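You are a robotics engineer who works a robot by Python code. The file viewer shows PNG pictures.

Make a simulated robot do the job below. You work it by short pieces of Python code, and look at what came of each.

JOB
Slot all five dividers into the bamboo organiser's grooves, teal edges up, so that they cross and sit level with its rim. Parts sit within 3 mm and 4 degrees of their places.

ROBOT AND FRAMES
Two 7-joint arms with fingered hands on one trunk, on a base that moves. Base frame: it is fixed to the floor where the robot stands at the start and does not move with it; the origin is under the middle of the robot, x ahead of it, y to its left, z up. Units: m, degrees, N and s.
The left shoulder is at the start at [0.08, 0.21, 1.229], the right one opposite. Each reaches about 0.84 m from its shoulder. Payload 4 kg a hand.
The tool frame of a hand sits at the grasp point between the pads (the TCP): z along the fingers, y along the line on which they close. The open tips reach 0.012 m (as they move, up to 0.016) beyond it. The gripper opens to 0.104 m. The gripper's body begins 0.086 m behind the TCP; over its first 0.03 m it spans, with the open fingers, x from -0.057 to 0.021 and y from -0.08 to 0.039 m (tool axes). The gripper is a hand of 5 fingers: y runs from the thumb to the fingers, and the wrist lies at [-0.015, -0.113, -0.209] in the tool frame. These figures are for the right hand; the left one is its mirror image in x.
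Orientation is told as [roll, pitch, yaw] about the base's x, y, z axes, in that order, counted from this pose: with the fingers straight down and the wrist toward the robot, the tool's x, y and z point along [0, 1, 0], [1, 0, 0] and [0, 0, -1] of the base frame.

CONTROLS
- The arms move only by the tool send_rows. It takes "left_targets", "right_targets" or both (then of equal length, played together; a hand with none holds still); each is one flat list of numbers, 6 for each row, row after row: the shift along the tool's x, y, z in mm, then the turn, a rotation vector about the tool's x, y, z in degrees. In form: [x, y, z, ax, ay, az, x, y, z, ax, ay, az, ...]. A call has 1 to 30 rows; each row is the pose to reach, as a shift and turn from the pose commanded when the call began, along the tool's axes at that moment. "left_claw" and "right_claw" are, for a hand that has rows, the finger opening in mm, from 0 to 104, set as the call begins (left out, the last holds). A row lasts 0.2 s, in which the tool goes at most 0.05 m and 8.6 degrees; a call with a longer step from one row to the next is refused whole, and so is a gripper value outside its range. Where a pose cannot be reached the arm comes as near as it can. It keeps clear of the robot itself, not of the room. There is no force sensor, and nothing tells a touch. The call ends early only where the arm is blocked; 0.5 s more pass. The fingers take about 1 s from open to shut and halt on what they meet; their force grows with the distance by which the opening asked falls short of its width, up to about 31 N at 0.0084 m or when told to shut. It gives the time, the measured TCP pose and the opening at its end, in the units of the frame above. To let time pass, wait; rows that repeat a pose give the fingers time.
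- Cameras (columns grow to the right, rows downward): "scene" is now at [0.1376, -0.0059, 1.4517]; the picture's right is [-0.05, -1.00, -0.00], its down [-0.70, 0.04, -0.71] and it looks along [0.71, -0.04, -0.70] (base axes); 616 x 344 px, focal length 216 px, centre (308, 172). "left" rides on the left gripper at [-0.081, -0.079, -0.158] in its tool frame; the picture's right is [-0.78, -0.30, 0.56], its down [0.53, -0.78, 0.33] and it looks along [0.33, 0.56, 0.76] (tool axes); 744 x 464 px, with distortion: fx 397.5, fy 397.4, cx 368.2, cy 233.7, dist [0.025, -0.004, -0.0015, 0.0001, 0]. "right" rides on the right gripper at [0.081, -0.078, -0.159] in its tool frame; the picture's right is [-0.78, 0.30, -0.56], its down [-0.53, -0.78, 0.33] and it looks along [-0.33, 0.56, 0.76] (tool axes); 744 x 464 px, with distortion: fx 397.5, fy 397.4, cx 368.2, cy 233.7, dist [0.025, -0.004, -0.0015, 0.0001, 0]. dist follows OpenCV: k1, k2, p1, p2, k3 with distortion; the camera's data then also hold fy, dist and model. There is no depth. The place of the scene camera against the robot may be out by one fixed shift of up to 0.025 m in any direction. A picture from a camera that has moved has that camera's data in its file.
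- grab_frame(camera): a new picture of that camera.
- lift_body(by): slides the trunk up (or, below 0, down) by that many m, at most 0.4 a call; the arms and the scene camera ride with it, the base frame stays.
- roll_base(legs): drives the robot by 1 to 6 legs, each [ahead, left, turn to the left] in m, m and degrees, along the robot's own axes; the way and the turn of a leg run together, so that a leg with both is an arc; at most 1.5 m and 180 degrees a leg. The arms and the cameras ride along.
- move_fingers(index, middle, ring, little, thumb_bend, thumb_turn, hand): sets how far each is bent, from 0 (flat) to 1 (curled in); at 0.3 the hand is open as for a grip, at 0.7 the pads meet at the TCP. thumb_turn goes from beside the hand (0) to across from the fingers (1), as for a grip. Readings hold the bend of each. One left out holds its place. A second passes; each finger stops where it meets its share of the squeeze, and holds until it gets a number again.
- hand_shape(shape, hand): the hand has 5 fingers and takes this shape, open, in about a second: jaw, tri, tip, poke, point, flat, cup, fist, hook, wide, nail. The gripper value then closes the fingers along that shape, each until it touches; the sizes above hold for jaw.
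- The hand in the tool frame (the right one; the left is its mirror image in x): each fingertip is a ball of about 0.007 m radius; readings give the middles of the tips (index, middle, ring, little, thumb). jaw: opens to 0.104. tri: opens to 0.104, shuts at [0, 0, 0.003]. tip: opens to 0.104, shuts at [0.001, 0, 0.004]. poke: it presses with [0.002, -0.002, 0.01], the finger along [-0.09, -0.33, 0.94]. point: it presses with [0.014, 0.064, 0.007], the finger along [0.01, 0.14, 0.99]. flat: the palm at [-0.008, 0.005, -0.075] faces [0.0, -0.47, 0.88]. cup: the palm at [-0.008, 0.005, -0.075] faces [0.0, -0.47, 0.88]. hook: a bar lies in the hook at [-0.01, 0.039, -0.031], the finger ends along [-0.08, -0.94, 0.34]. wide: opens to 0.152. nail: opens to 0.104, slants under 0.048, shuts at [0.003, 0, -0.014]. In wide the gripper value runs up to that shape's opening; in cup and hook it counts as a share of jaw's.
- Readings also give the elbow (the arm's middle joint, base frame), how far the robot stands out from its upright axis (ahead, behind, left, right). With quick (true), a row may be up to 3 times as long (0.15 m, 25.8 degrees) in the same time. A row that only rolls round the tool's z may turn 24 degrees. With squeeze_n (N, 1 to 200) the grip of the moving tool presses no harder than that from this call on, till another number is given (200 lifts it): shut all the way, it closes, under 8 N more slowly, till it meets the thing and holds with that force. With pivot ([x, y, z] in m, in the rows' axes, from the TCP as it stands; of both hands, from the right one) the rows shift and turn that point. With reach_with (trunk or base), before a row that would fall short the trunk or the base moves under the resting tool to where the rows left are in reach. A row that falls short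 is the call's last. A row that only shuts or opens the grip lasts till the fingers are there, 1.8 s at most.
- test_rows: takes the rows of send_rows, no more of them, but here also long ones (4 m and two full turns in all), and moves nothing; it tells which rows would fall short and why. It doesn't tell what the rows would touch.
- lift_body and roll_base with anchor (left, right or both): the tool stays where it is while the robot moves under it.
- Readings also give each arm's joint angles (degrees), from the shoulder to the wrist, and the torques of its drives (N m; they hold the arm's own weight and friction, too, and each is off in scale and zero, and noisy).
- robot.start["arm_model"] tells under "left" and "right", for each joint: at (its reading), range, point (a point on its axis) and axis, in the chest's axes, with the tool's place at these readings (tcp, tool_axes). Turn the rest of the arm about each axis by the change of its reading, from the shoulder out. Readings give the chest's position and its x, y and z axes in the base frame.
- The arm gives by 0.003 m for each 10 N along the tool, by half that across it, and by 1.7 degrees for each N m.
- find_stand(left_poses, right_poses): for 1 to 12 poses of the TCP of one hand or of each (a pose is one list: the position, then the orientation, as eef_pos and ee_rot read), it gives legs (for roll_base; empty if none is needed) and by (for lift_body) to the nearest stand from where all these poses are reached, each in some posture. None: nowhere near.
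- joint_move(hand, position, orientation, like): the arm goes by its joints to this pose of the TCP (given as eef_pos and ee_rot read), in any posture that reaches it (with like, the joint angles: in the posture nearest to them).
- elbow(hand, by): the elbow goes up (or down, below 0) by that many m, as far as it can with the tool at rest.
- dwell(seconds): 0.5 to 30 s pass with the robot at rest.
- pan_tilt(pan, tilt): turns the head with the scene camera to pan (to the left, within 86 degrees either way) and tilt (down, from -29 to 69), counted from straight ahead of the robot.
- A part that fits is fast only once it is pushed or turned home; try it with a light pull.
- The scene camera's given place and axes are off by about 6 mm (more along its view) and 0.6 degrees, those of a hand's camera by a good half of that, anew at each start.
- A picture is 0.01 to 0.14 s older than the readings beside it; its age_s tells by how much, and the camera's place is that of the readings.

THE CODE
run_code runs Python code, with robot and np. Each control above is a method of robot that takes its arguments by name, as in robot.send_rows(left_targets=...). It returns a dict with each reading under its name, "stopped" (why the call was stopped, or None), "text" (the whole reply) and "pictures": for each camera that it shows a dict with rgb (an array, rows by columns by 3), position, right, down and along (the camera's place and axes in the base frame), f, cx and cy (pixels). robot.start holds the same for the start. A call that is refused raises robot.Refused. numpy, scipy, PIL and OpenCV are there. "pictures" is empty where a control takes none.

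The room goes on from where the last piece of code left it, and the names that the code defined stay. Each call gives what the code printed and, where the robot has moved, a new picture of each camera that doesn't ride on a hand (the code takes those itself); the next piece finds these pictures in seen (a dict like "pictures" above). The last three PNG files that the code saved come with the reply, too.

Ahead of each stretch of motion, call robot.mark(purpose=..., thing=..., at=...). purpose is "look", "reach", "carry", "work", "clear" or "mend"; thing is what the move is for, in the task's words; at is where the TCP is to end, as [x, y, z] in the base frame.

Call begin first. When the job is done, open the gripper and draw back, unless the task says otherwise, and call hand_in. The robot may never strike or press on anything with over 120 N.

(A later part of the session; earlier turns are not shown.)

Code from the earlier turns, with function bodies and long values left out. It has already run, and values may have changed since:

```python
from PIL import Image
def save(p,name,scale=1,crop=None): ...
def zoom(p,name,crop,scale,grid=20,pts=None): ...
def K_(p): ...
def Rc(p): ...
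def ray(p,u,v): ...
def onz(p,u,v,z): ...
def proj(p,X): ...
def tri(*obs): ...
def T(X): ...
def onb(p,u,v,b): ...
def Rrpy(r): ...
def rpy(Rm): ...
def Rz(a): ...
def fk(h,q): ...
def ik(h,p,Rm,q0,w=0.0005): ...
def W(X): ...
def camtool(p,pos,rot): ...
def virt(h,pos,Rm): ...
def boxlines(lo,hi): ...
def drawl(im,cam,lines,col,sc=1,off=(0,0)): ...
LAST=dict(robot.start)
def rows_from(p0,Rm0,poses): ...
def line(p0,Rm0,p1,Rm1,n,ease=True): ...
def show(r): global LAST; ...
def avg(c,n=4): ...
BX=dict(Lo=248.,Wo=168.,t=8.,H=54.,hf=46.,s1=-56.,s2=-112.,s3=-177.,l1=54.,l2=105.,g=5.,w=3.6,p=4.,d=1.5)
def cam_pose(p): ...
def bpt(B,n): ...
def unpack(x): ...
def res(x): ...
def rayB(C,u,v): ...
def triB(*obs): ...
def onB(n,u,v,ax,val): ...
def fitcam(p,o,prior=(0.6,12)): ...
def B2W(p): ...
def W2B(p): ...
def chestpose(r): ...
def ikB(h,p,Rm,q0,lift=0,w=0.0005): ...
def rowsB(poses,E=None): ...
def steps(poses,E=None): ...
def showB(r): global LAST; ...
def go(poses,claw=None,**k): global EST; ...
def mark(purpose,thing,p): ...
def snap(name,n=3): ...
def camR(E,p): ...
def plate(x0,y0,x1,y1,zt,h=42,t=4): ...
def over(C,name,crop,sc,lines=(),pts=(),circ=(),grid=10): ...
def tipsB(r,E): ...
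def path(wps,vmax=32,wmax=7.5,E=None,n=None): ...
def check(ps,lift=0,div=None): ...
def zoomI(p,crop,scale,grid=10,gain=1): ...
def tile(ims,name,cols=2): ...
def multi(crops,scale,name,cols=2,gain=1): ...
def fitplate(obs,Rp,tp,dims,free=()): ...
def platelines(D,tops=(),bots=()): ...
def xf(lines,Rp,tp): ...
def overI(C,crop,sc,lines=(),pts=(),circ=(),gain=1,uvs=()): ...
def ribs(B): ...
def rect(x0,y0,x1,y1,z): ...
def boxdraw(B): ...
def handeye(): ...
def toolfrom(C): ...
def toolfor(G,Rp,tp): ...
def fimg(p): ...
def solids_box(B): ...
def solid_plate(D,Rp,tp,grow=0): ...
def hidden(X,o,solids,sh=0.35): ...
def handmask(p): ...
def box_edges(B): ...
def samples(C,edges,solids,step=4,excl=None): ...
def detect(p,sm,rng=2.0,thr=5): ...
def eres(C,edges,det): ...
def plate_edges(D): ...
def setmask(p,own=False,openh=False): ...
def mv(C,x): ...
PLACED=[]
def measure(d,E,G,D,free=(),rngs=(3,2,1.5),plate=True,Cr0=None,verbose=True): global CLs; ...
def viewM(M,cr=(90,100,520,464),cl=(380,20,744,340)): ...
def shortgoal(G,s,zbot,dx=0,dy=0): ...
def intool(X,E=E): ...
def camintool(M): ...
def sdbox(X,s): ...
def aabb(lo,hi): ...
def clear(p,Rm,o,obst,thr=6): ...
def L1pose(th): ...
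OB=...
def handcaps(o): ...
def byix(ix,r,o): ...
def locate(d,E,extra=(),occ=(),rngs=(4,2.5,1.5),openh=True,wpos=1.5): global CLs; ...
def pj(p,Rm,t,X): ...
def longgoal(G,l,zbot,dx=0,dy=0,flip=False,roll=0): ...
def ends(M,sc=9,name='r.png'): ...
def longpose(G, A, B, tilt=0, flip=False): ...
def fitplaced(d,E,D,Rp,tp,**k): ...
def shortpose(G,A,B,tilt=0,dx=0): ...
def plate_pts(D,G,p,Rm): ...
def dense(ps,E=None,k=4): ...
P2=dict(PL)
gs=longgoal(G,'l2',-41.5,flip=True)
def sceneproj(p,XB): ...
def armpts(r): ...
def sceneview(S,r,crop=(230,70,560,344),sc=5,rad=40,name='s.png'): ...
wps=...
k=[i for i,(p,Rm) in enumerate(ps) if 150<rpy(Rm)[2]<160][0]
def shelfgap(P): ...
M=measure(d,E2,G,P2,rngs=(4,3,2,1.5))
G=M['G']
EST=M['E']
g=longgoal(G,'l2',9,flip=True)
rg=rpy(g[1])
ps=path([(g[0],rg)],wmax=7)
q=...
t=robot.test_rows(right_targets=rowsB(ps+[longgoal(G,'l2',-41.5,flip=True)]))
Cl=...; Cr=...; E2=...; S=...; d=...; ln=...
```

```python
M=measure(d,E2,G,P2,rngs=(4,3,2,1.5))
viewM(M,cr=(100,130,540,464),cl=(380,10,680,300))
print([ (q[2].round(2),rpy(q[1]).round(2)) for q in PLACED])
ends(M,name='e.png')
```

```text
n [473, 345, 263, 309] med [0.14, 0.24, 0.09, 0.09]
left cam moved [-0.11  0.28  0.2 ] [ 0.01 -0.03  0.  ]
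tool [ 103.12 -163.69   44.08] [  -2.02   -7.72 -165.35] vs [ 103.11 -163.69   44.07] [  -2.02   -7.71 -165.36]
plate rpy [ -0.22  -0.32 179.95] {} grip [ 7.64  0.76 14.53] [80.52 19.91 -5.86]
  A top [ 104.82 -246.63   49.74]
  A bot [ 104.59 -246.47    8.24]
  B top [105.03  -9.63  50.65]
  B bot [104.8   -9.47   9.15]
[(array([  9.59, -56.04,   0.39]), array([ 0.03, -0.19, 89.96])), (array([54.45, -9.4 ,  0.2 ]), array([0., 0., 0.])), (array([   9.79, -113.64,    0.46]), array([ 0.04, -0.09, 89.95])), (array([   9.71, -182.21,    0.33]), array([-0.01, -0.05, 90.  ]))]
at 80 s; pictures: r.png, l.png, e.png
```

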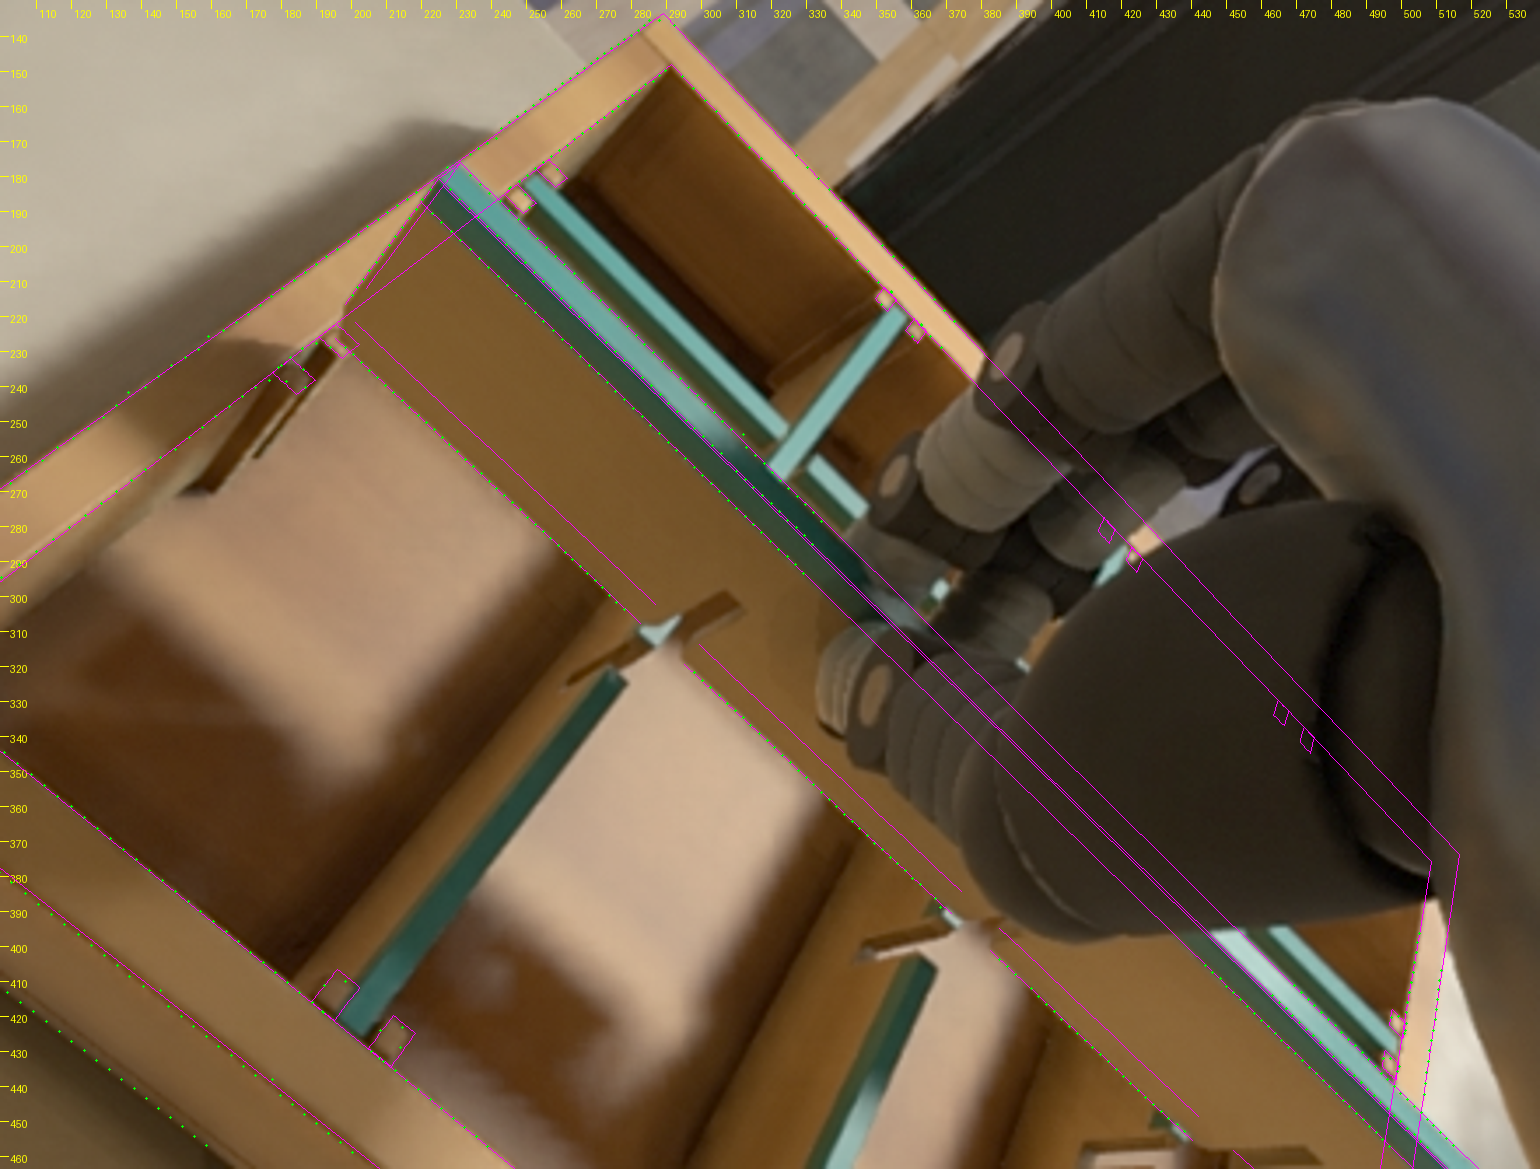

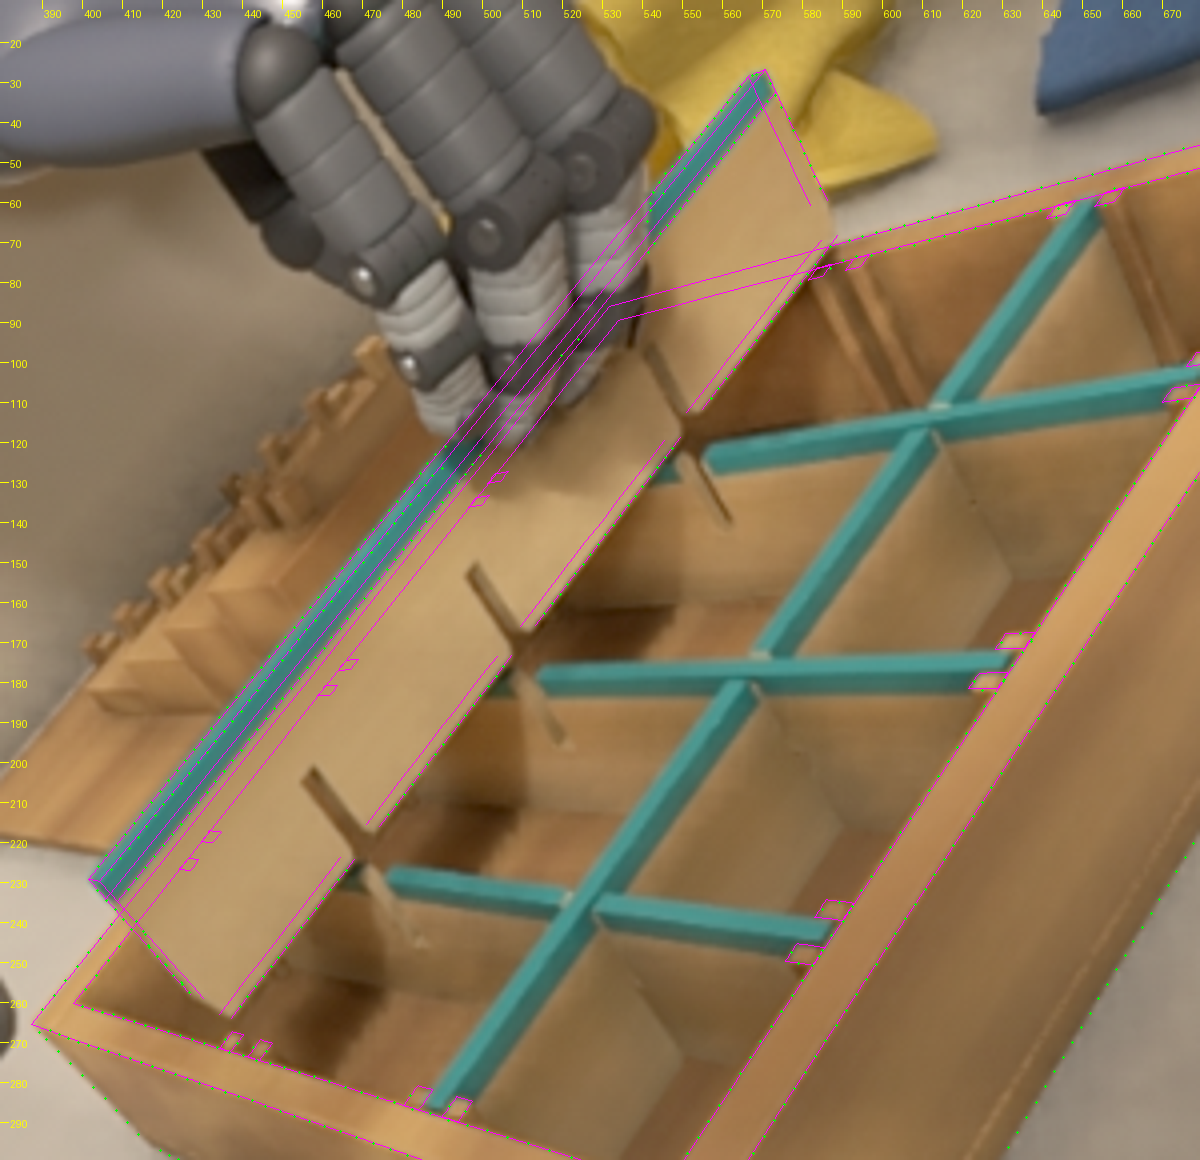

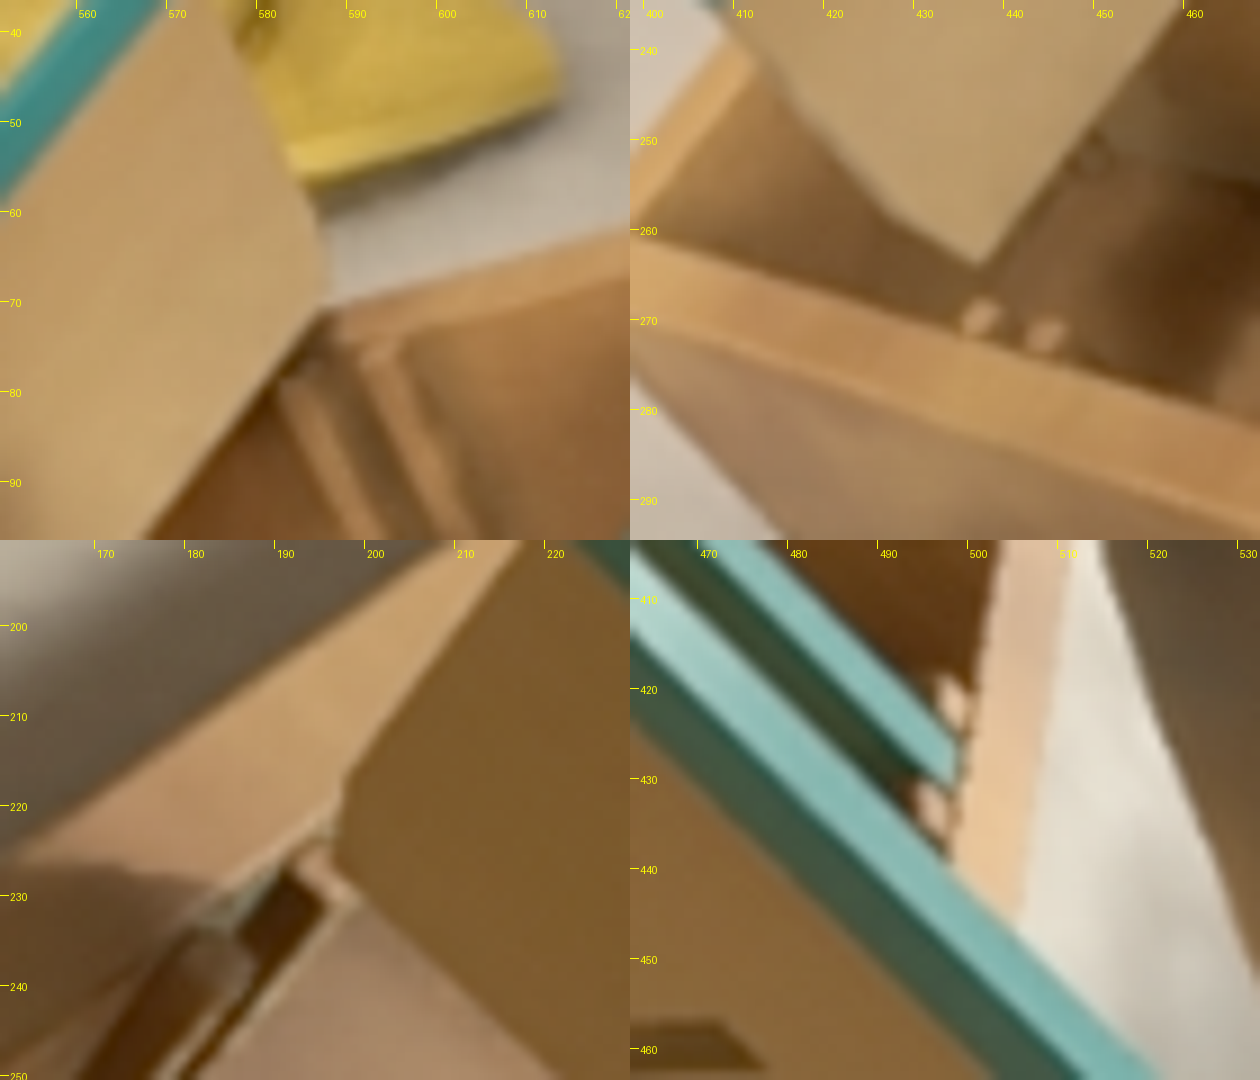

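```python
ims=[]
for C in (M['Cr'],M['Cl']):
    for q in (PLACED[3],PLACED[2],PLACED[0]):
        y=q[2][1];u,v=pj(*C,np.array([106,y,0.3]))[0];u=int(round(u));v=int(round(v))
        u=int(np.clip(u,20,724));v=int(np.clip(v,18,446))
        ln=[(np.array([106+sx,y-2,0.35]),np.array([106+sx,y+2,0.35])) for sx in (-2.7,2.7)]
        ims.append(overI(C,(u-20,v-18,u+20,v+18),15,ln,gain=0.7))
W=Image.new('RGB',(1800,1080))
for i,im in enumerate(ims): W.paste(im,((i%3)*600,(i//3)*540))
W.save('r.png')
```

```text
at 80 s; pictures: r.png
```

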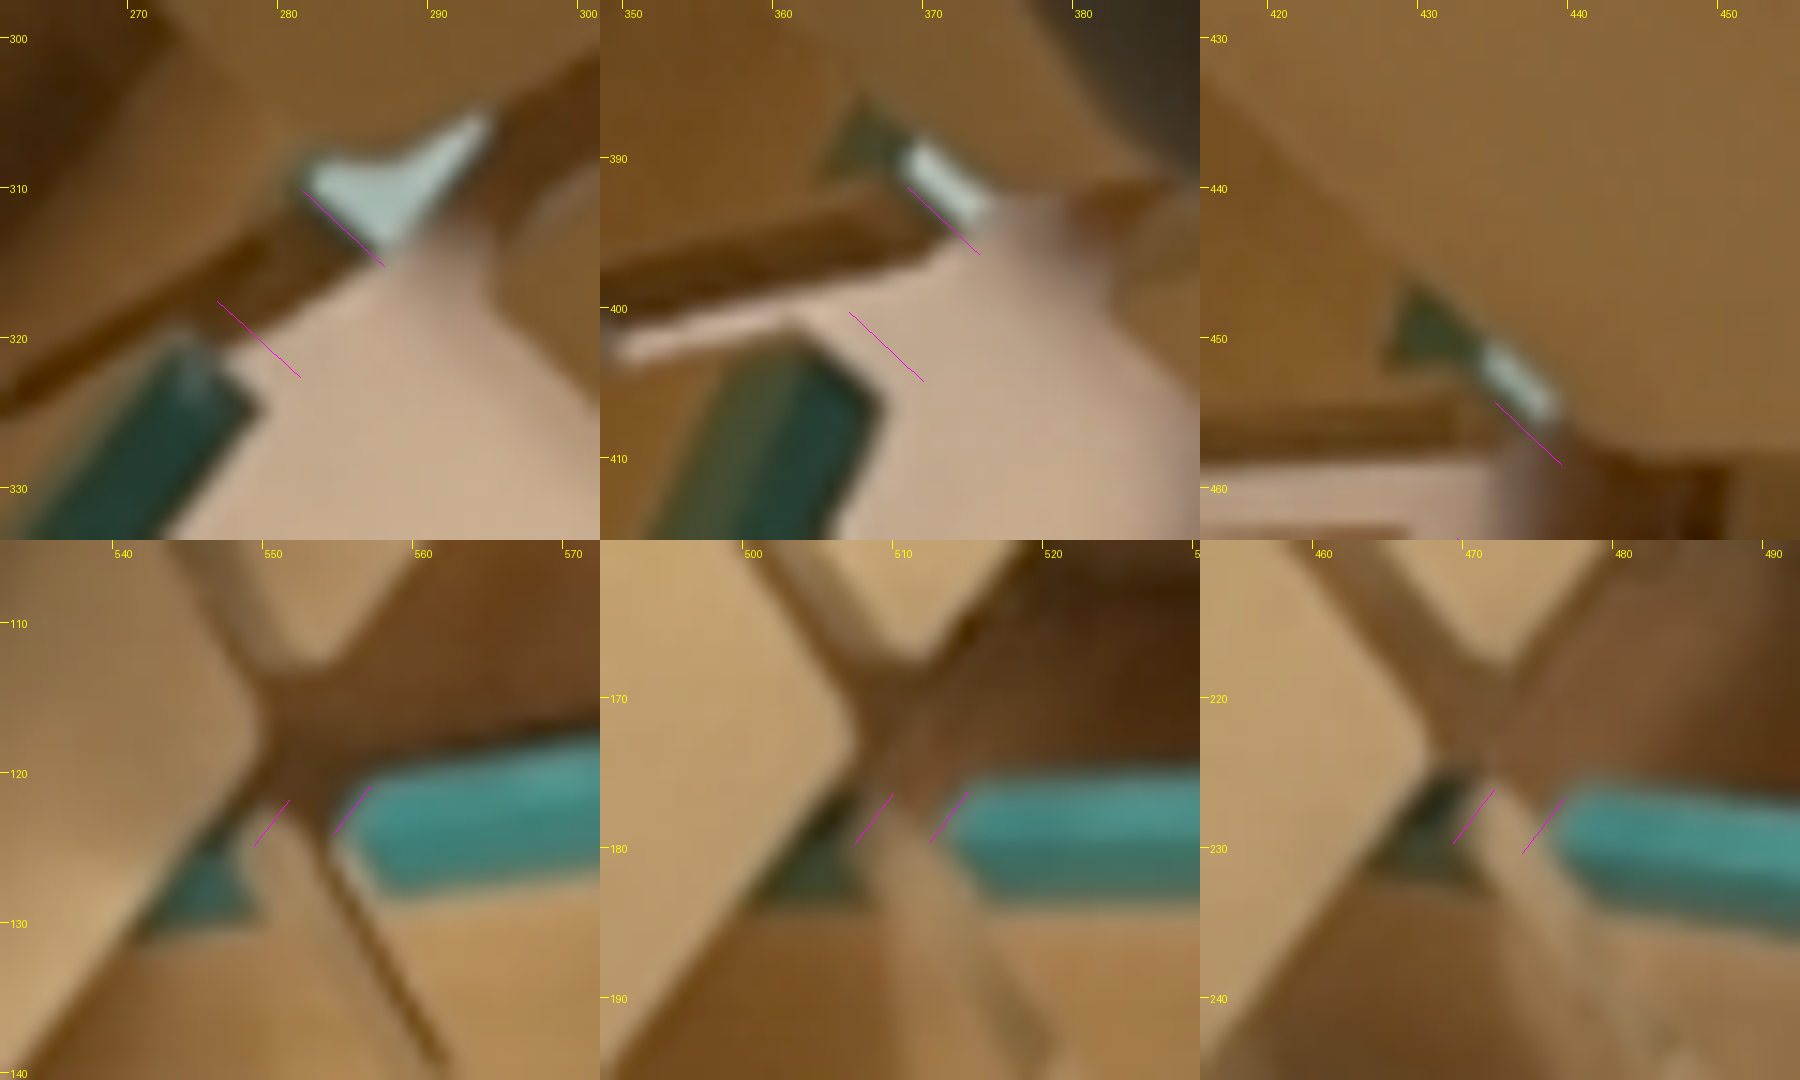

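```python
G=M['G'];EST=M['E'];CLs=M['Cl'][1:];l=BX['l2']+0.2
def lp(z,xa=None,xb=None,dy=0,dz=0):
    # bottom corners: A at the right wall, B at the left wall
    xa=l if xa is None else xa;xb=l if xb is None else xb
    A=np.array([xa,-BX['Lo']/2-P2['Ln']/2+dy,z]);B=np.array([xb,-BX['Lo']/2+P2['Ln']/2+dy,z+dz])
    ex=(A-B)/np.linalg.norm(A-B);ez=np.array([0,0,-1.]);ez-=ex*(ex@ez);ez/=np.linalg.norm(ez);Rp=np.c_[ex,np.cross(ez,ex),ez]
    return toolfor(G,Rp,A-ez*P2['h'])
g=lp(2.8);g0=longgoal(G,'l2',2.8,flip=True);print(g[0],rpy(g[1]),g0[0],rpy(g0[1]))
r=go(line(EST[0],EST[1],g[0],g[1],2))
d=snap('e_sq')
Cl,Cr,E2=locate(d,EST,openh=False,wpos=1.0)
M=measure(d,E2,G,P2,rngs=(4,3,2,1.5))
viewM(M,cr=(100,130,540,464),cl=(380,10,680,300));ends(M,name='e.png')
```

```text
[ 104.4378 -163.5247   38.3148] [  -1.7259   -7.4629 -165.3385] [ 104.2378 -163.5247   38.3148] [  -1.7259   -7.4629 -165.3385]
t 81.1 stopped None chest [0.2514, -0.1241, 1.2252]
 tcp [ 108.6 -164.1   39.3] [  -1.82   -7.66 -164.97] gap 0.0 q [0.2, 77.2, -98.0, 38.3, 108.8, -114.8, -153.7] elb [  30. -323.  306.]
 tips [[6.0, 7.1, 4.3], [-11.4, 3.9, 2.6], [-27.6, -0.2, -0.1], [-43.1, 3.4, -11.5], [1.3, -6.5, 1.8]] [0.69, 0.71, 0.72, 0.72, 0.7, 1.0] tq [0.76, 22.34, 2.3, 0.55, 0.39, -0.89, 0.03]
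 est [ 104.4 -163.5   38.3] [  -1.73   -7.46 -165.34]
517 0.16 moved [ 0.86 -0.06 -0.13] [-0.05  0.16 -0.05]
362 0.25 moved [0.33 0.63 0.06] [ 0.2  -0.06  0.39]
tool [ 104.53 -163.14   38.46] [  -1.91   -7.36 -164.93] vs [ 104.44 -163.52   38.31] [  -1.73   -7.46 -165.34]
n [468, 352, 265, 313] med [0.15, 0.25, 0.1, 0.1]
left cam moved [ 0.01 -0.26 -0.07] [0.01 0.01 0.  ]
tool [ 104.54 -163.12   38.47] [  -1.89   -7.37 -164.92] vs [ 104.53 -163.14   38.46] [  -1.91   -7.36 -164.93]
plate rpy [ -0.29  -0.08 179.98] {} grip [ 7.53  0.61 14.94] [80.32 20.42 -5.6 ]
  A top [ 106.29 -245.98   44.01]
  A bot [ 106.23 -245.77    2.51]
  B top [106.38  -8.98  45.2 ]
  B bot [106.32  -8.77   3.7 ]
at 81 s; pictures: scene, r.png, l.png, e.png
```

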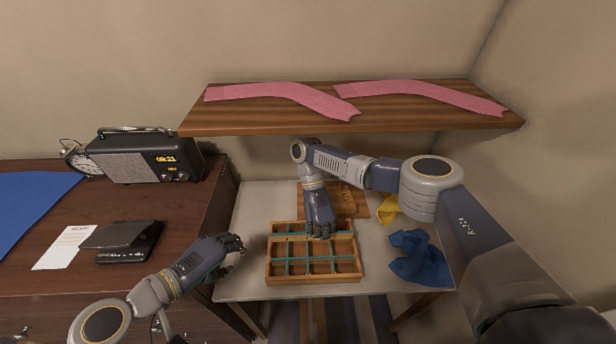

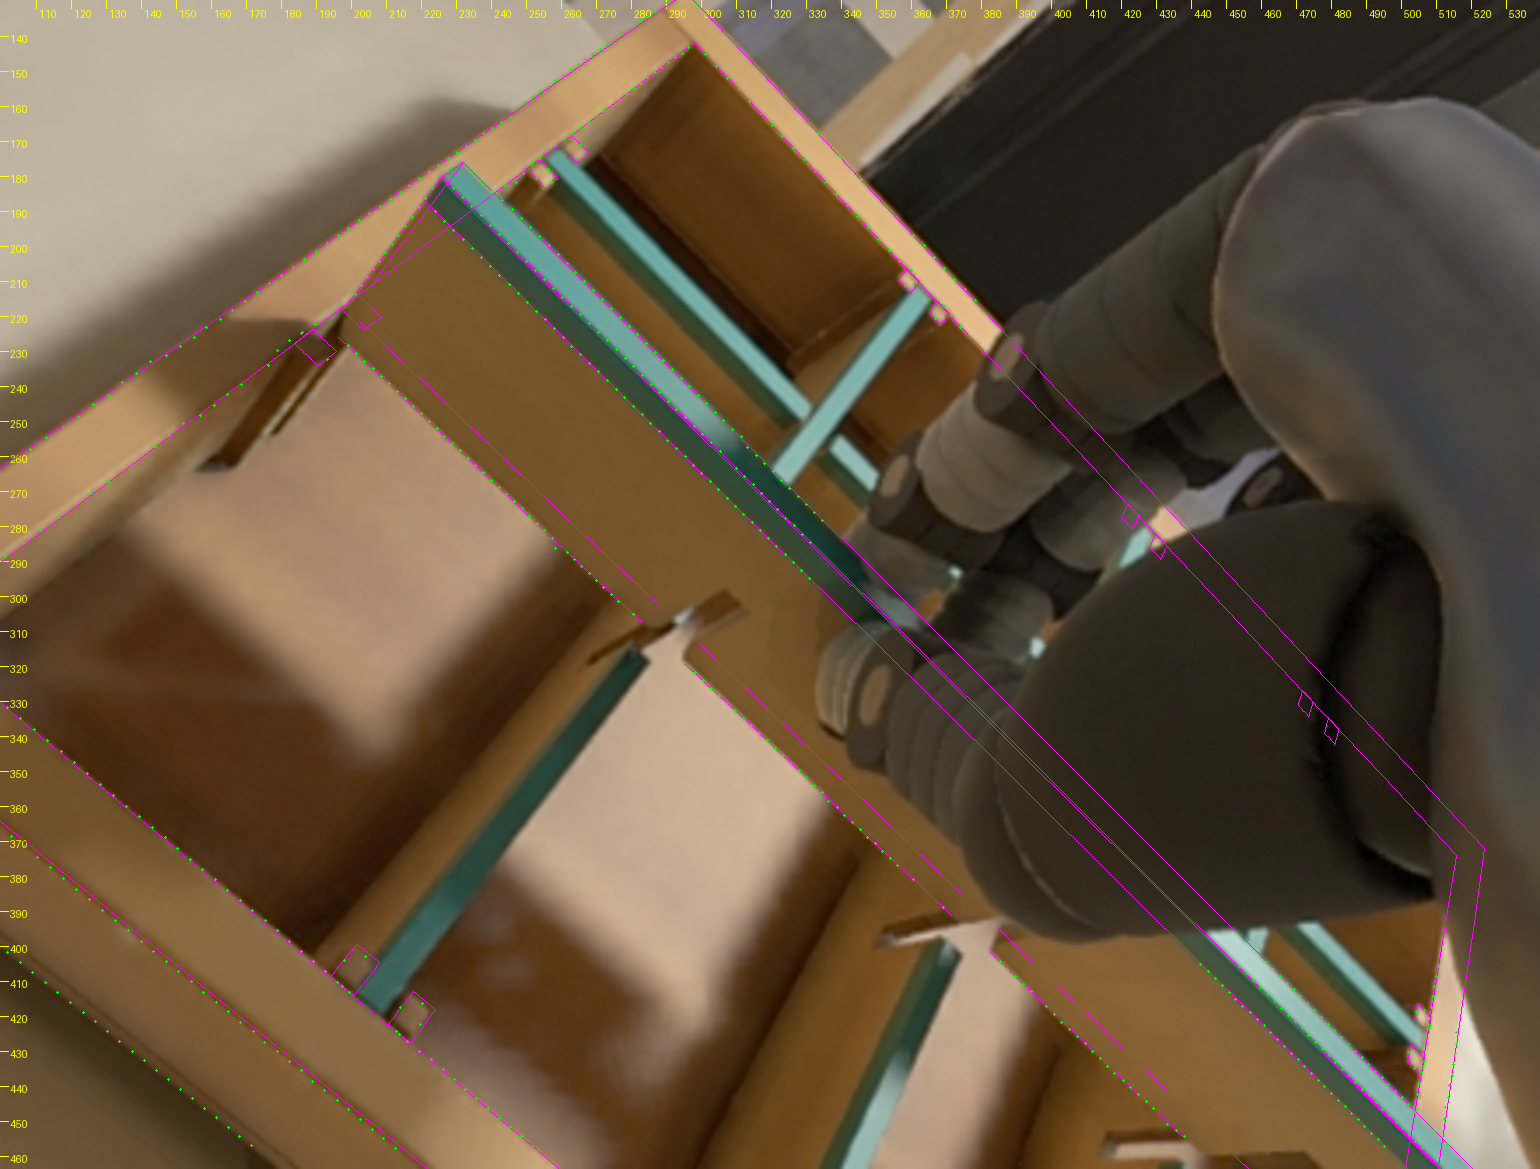

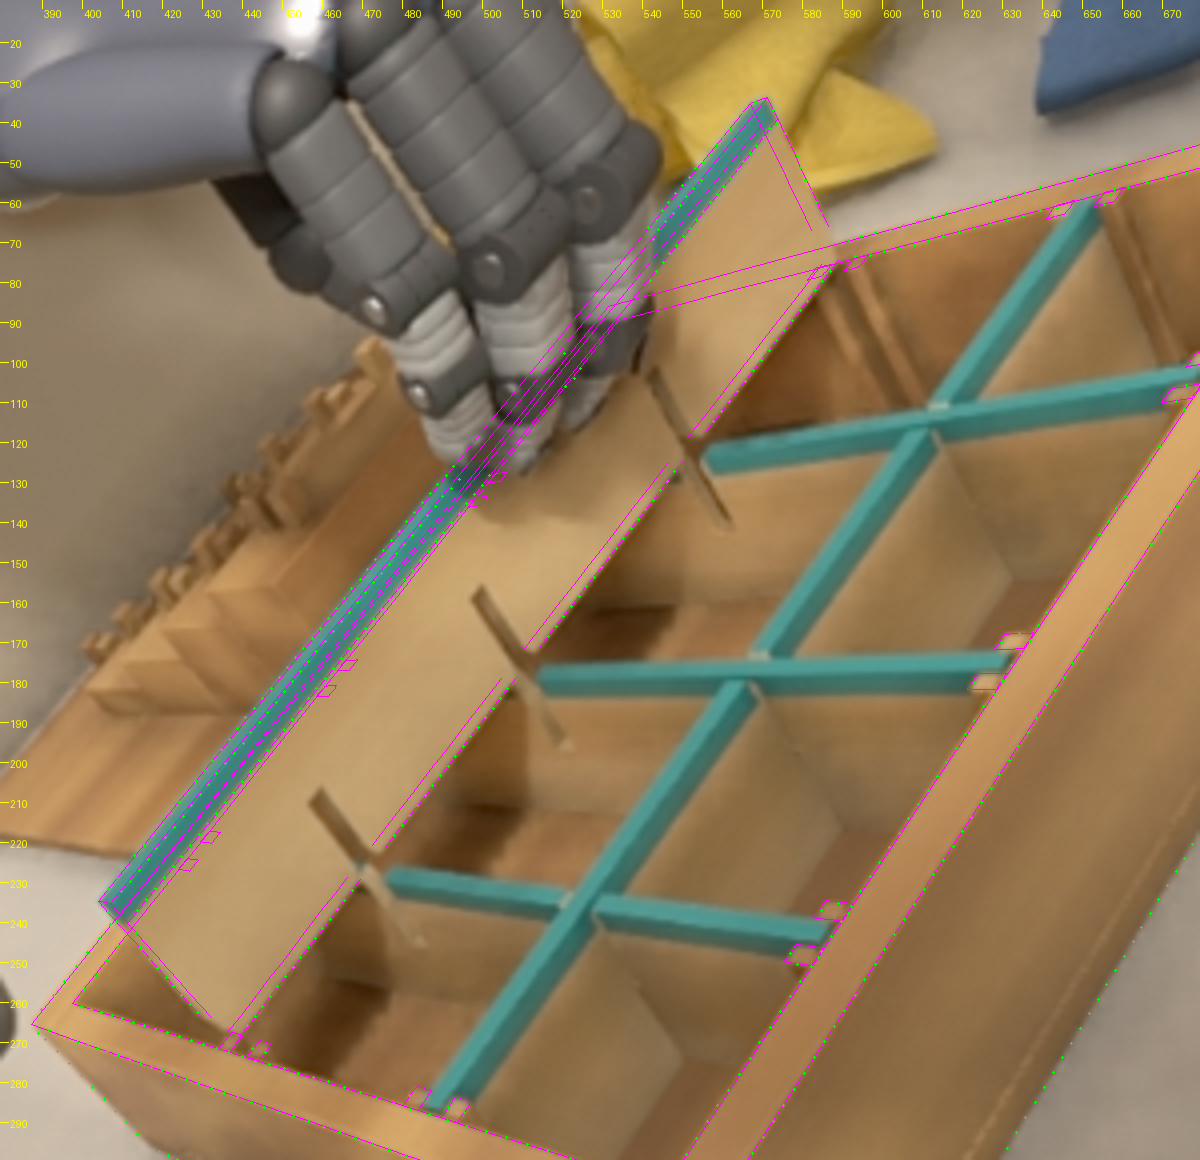

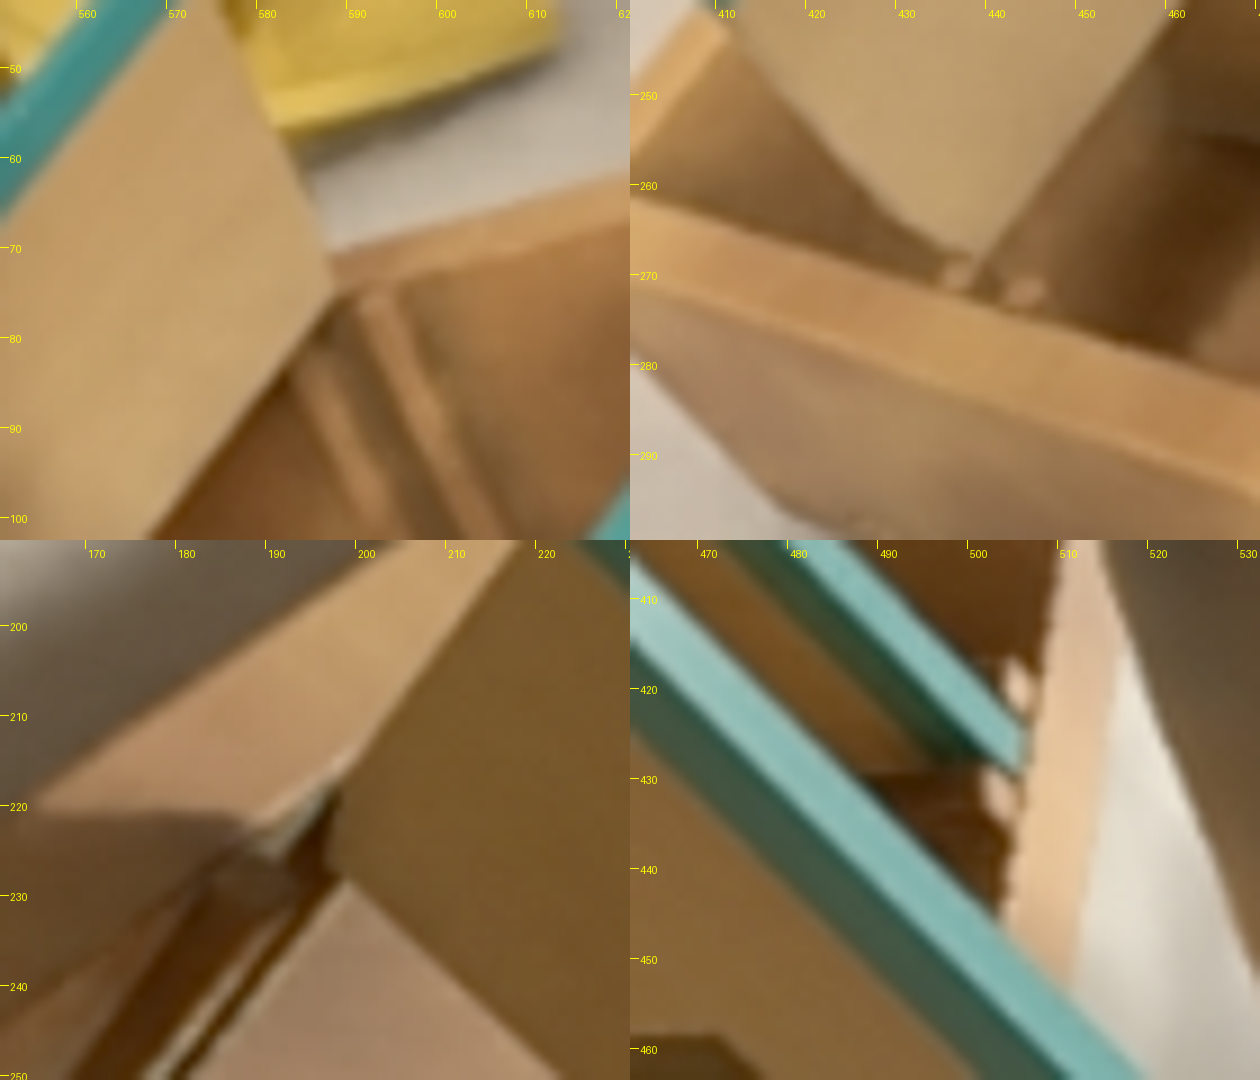

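```python
G=M['G'];EST=M['E'];CLs=M['Cl'][1:]
r=go([lp(z,xa=l-0.05,xb=l-0.05,dz=0.6) for z in (1.2,-0.5,-3,-6.5)])
d=snap('e_in')
Cl,Cr,E2=locate(d,EST,openh=False,wpos=1.0)
M=measure(d,E2,G,P2,rngs=(4,3,2,1.5))
viewM(M,cr=(100,130,540,464),cl=(380,10,680,300));ends(M,name='e.png')
```

```text
t 82.2 stopped None chest [0.2514, -0.1242, 1.2252]
 tcp [ 109.8 -163.8   27.1] [  -1.72   -7.66 -165.07] gap 0.0 q [-0.5, 76.3, -98.1, 37.0, 108.0, -114.2, -154.5] elb [  31. -316.  305.]
 tips [[6.0, 7.1, 4.3], [-11.4, 3.9, 2.6], [-27.0, 0.1, 1.1], [-43.1, 3.4, -11.5], [1.3, -6.5, 1.8]] [0.69, 0.71, 0.72, 0.72, 0.7, 1.0] tq [0.22, 22.4, 1.87, 0.36, 0.34, -0.85, -0.04]
 est [ 104.4 -163.7   29.2] [  -1.73   -7.33 -164.92]
543 0.16 moved [-0.2  -0.12  0.06] [ 0.02 -0.02  0.01]
358 0.23 moved [ 0.44  0.07 -0.03] [ 0.1   0.11 -0.07]
tool [ 104.61 -163.25   29.53] [  -1.85   -7.41 -164.98] vs [ 104.36 -163.7    29.25] [  -1.73   -7.33 -164.92]
n [501, 349, 262, 312] med [0.13, 0.23, 0.1, 0.09]
left cam moved [ 0.17 -0.05  0.02] [-0.01  0.04 -0.01]
tool [ 104.62 -163.24   29.54] [  -1.84   -7.42 -164.98] vs [ 104.61 -163.25   29.53] [  -1.85   -7.41 -164.98]
plate rpy [   0.2    -0.55 -179.66] {} grip [ 7.04  1.01 14.55] [80.56 19.68 -6.21]
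  A top [ 107.15 -246.13   35.67]
  A bot [ 106.75 -246.28   -5.83]
  B top [105.72  -9.14  34.83]
  B bot [105.33  -9.29  -6.67]
at 82 s; pictures: scene, r.png, l.png, e.png
```

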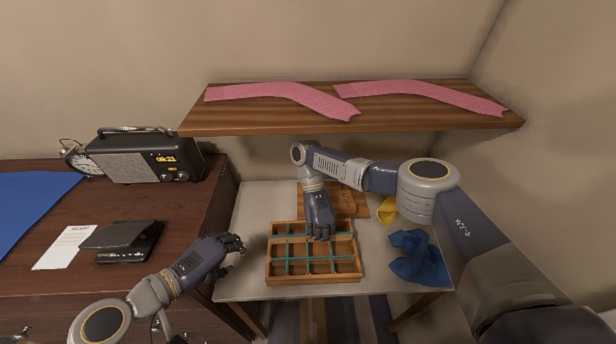

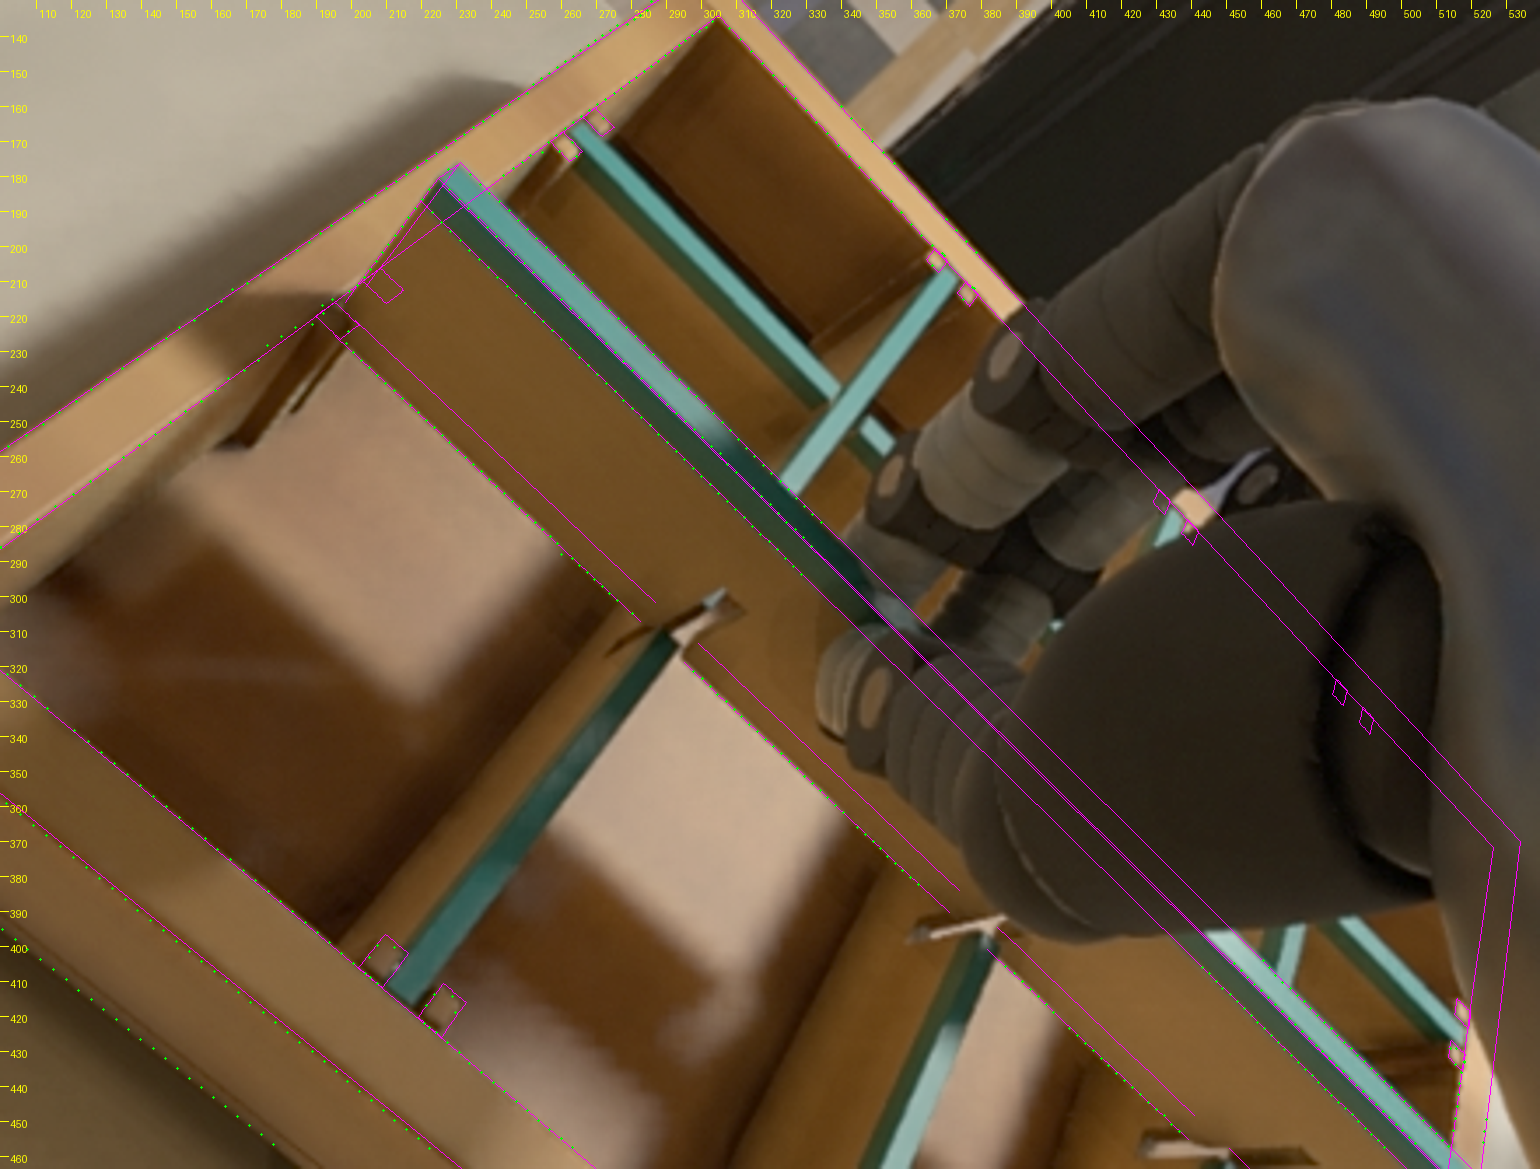

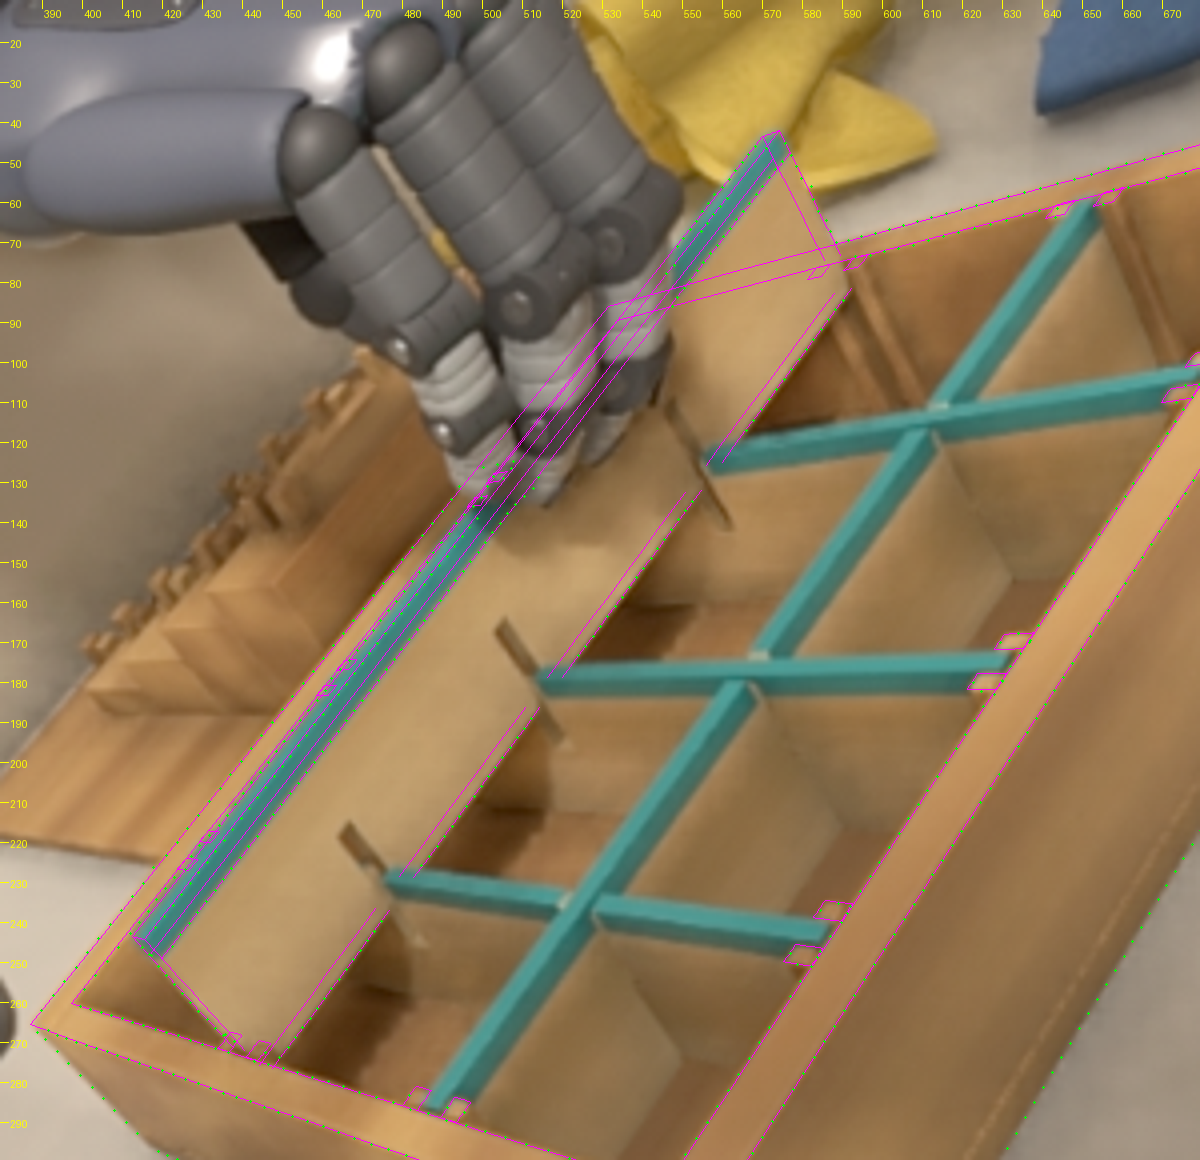

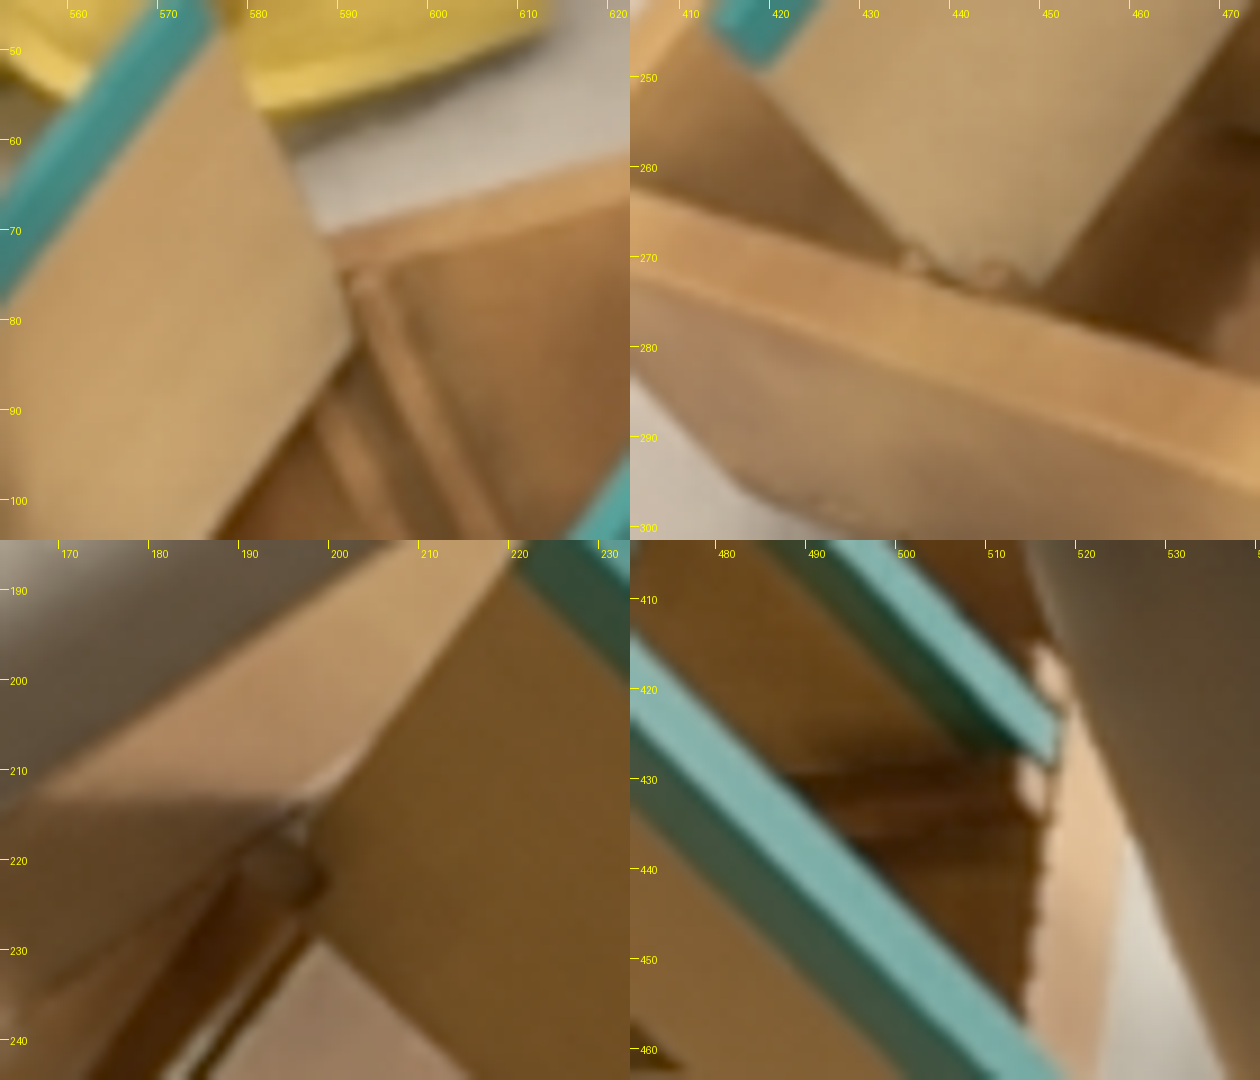

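```python
G=M['G'];EST=M['E'];CLs=M['Cl'][1:]
sol={n:solid_plate(*q) for n,q in zip(('Sa','L1','Sb','Sc'),PLACED)}
for z in (-38,-41.2,-42.2):
    g=lp(z);T=tipsB(LAST,g);print(z,g[0].round(1),T.round(1).tolist())
    print({n:(sdbox(T,s_)-7).round(1).tolist() for n,s_ in sol.items() if n in('Sb','Sc')})
    print(clear(g[0],g[1],2,sol,thr=8),clear(g[0],g[1],14,sol,thr=8))
ps=[lp(z) for z in (-10,-16,-23,-31,-37.5,-42)]
check(ps);print(robot.test_rows(right_targets=rowsB(ps))['text'][:60])
```

```text
-38 [ 104.2 -163.5   -2.4] [[98.4, -171.1, -6.0], [97.3, -153.5, -4.1], [97.2, -137.4, -2.5], [91.6, -122.7, 10.9], [110.6, -163.1, -5.0]]
{'Sb': [48.4, 30.7, 14.7, 5.6, 40.4], 'Sc': [2.1, 19.8, 35.8, 51.5, 10.1]}
{'Sc': (1.2, 'ix1')} {'Sc': (-0.4, 'ix1')}
-41.2 [ 104.2 -163.5   -5.6] [[98.4, -171.1, -9.2], [97.3, -153.5, -7.3], [97.2, -137.4, -5.7], [91.6, -122.7, 7.7], [110.6, -163.1, -8.2]]
{'Sb': [48.4, 30.8, 14.7, 3.1, 40.4], 'Sc': [2.1, 19.7, 35.8, 51.0, 10.1]}
{'Sb': (5.6, 'lit1'), 'Sc': (0.5, 'ix1')} {'Sb': (7.4, 'lit1'), 'Sc': (-1.0, 'ix1')}
-42.2 [ 104.2 -163.5   -6.6] [[98.4, -171.1, -10.2], [97.3, -153.5, -8.3], [97.2, -137.4, -6.7], [91.6, -122.7, 6.7], [110.6, -163.1, -9.2]]
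{'Sb': [48.4, 30.8, 14.7, 2.4, 40.4], 'Sc': [2.1, 19.7, 35.8, 50.9, 10.1]}
{'Sb': (4.9, 'lit1'), 'Sc': (0.3, 'ix1')} {'Sb': (6.7, 'lit1'), 'Sc': (-1.2, 'ix1')}
[ 104. -164.   26.] [  -2.   -7. -165.] q [   0.   76.  -98.   39.  108. -113. -153.] 0.0 wr [ 235. -121.  220.] shelf gap 73 
[ 104. -164.   20.] [  -2.   -7. -165.] q [  -0.   75.  -98.   38.  108. -113. -154.] 0.0 wr [ 235. -121.  214.] shelf gap 79 
[ 104. -164.   13.] [  -2.   -7. -165.] q [  -1.   75.  -99.   37.  107. -112. -155.] 0.0 wr [ 235. -121.  207.] shelf gap 86 
[ 104. -164.    5.] [  -2.   -7. -165.] q [  -1.   74.  -99.   36.  107. -111. -156.] 0.0 wr [ 235. -121.  199.] shelf gap 94 
[ 104. -164.   -2.] [  -2.   -7. -165.] q [  -2.   73.  -99.   34.  107. -111. -156.] 0.0 wr [ 235. -121.  193.] shelf gap 100 
[ 104. -164.   -6.] [  -2.   -7. -165.] q [  -2.   73.  -99.   34.  106. -111. -157.] 0.0 wr [ 235. -121.  188.] shelf gap 105 
every row is in reach
right fingertips at the last pose, as
at 82 s; pictures: scene
```

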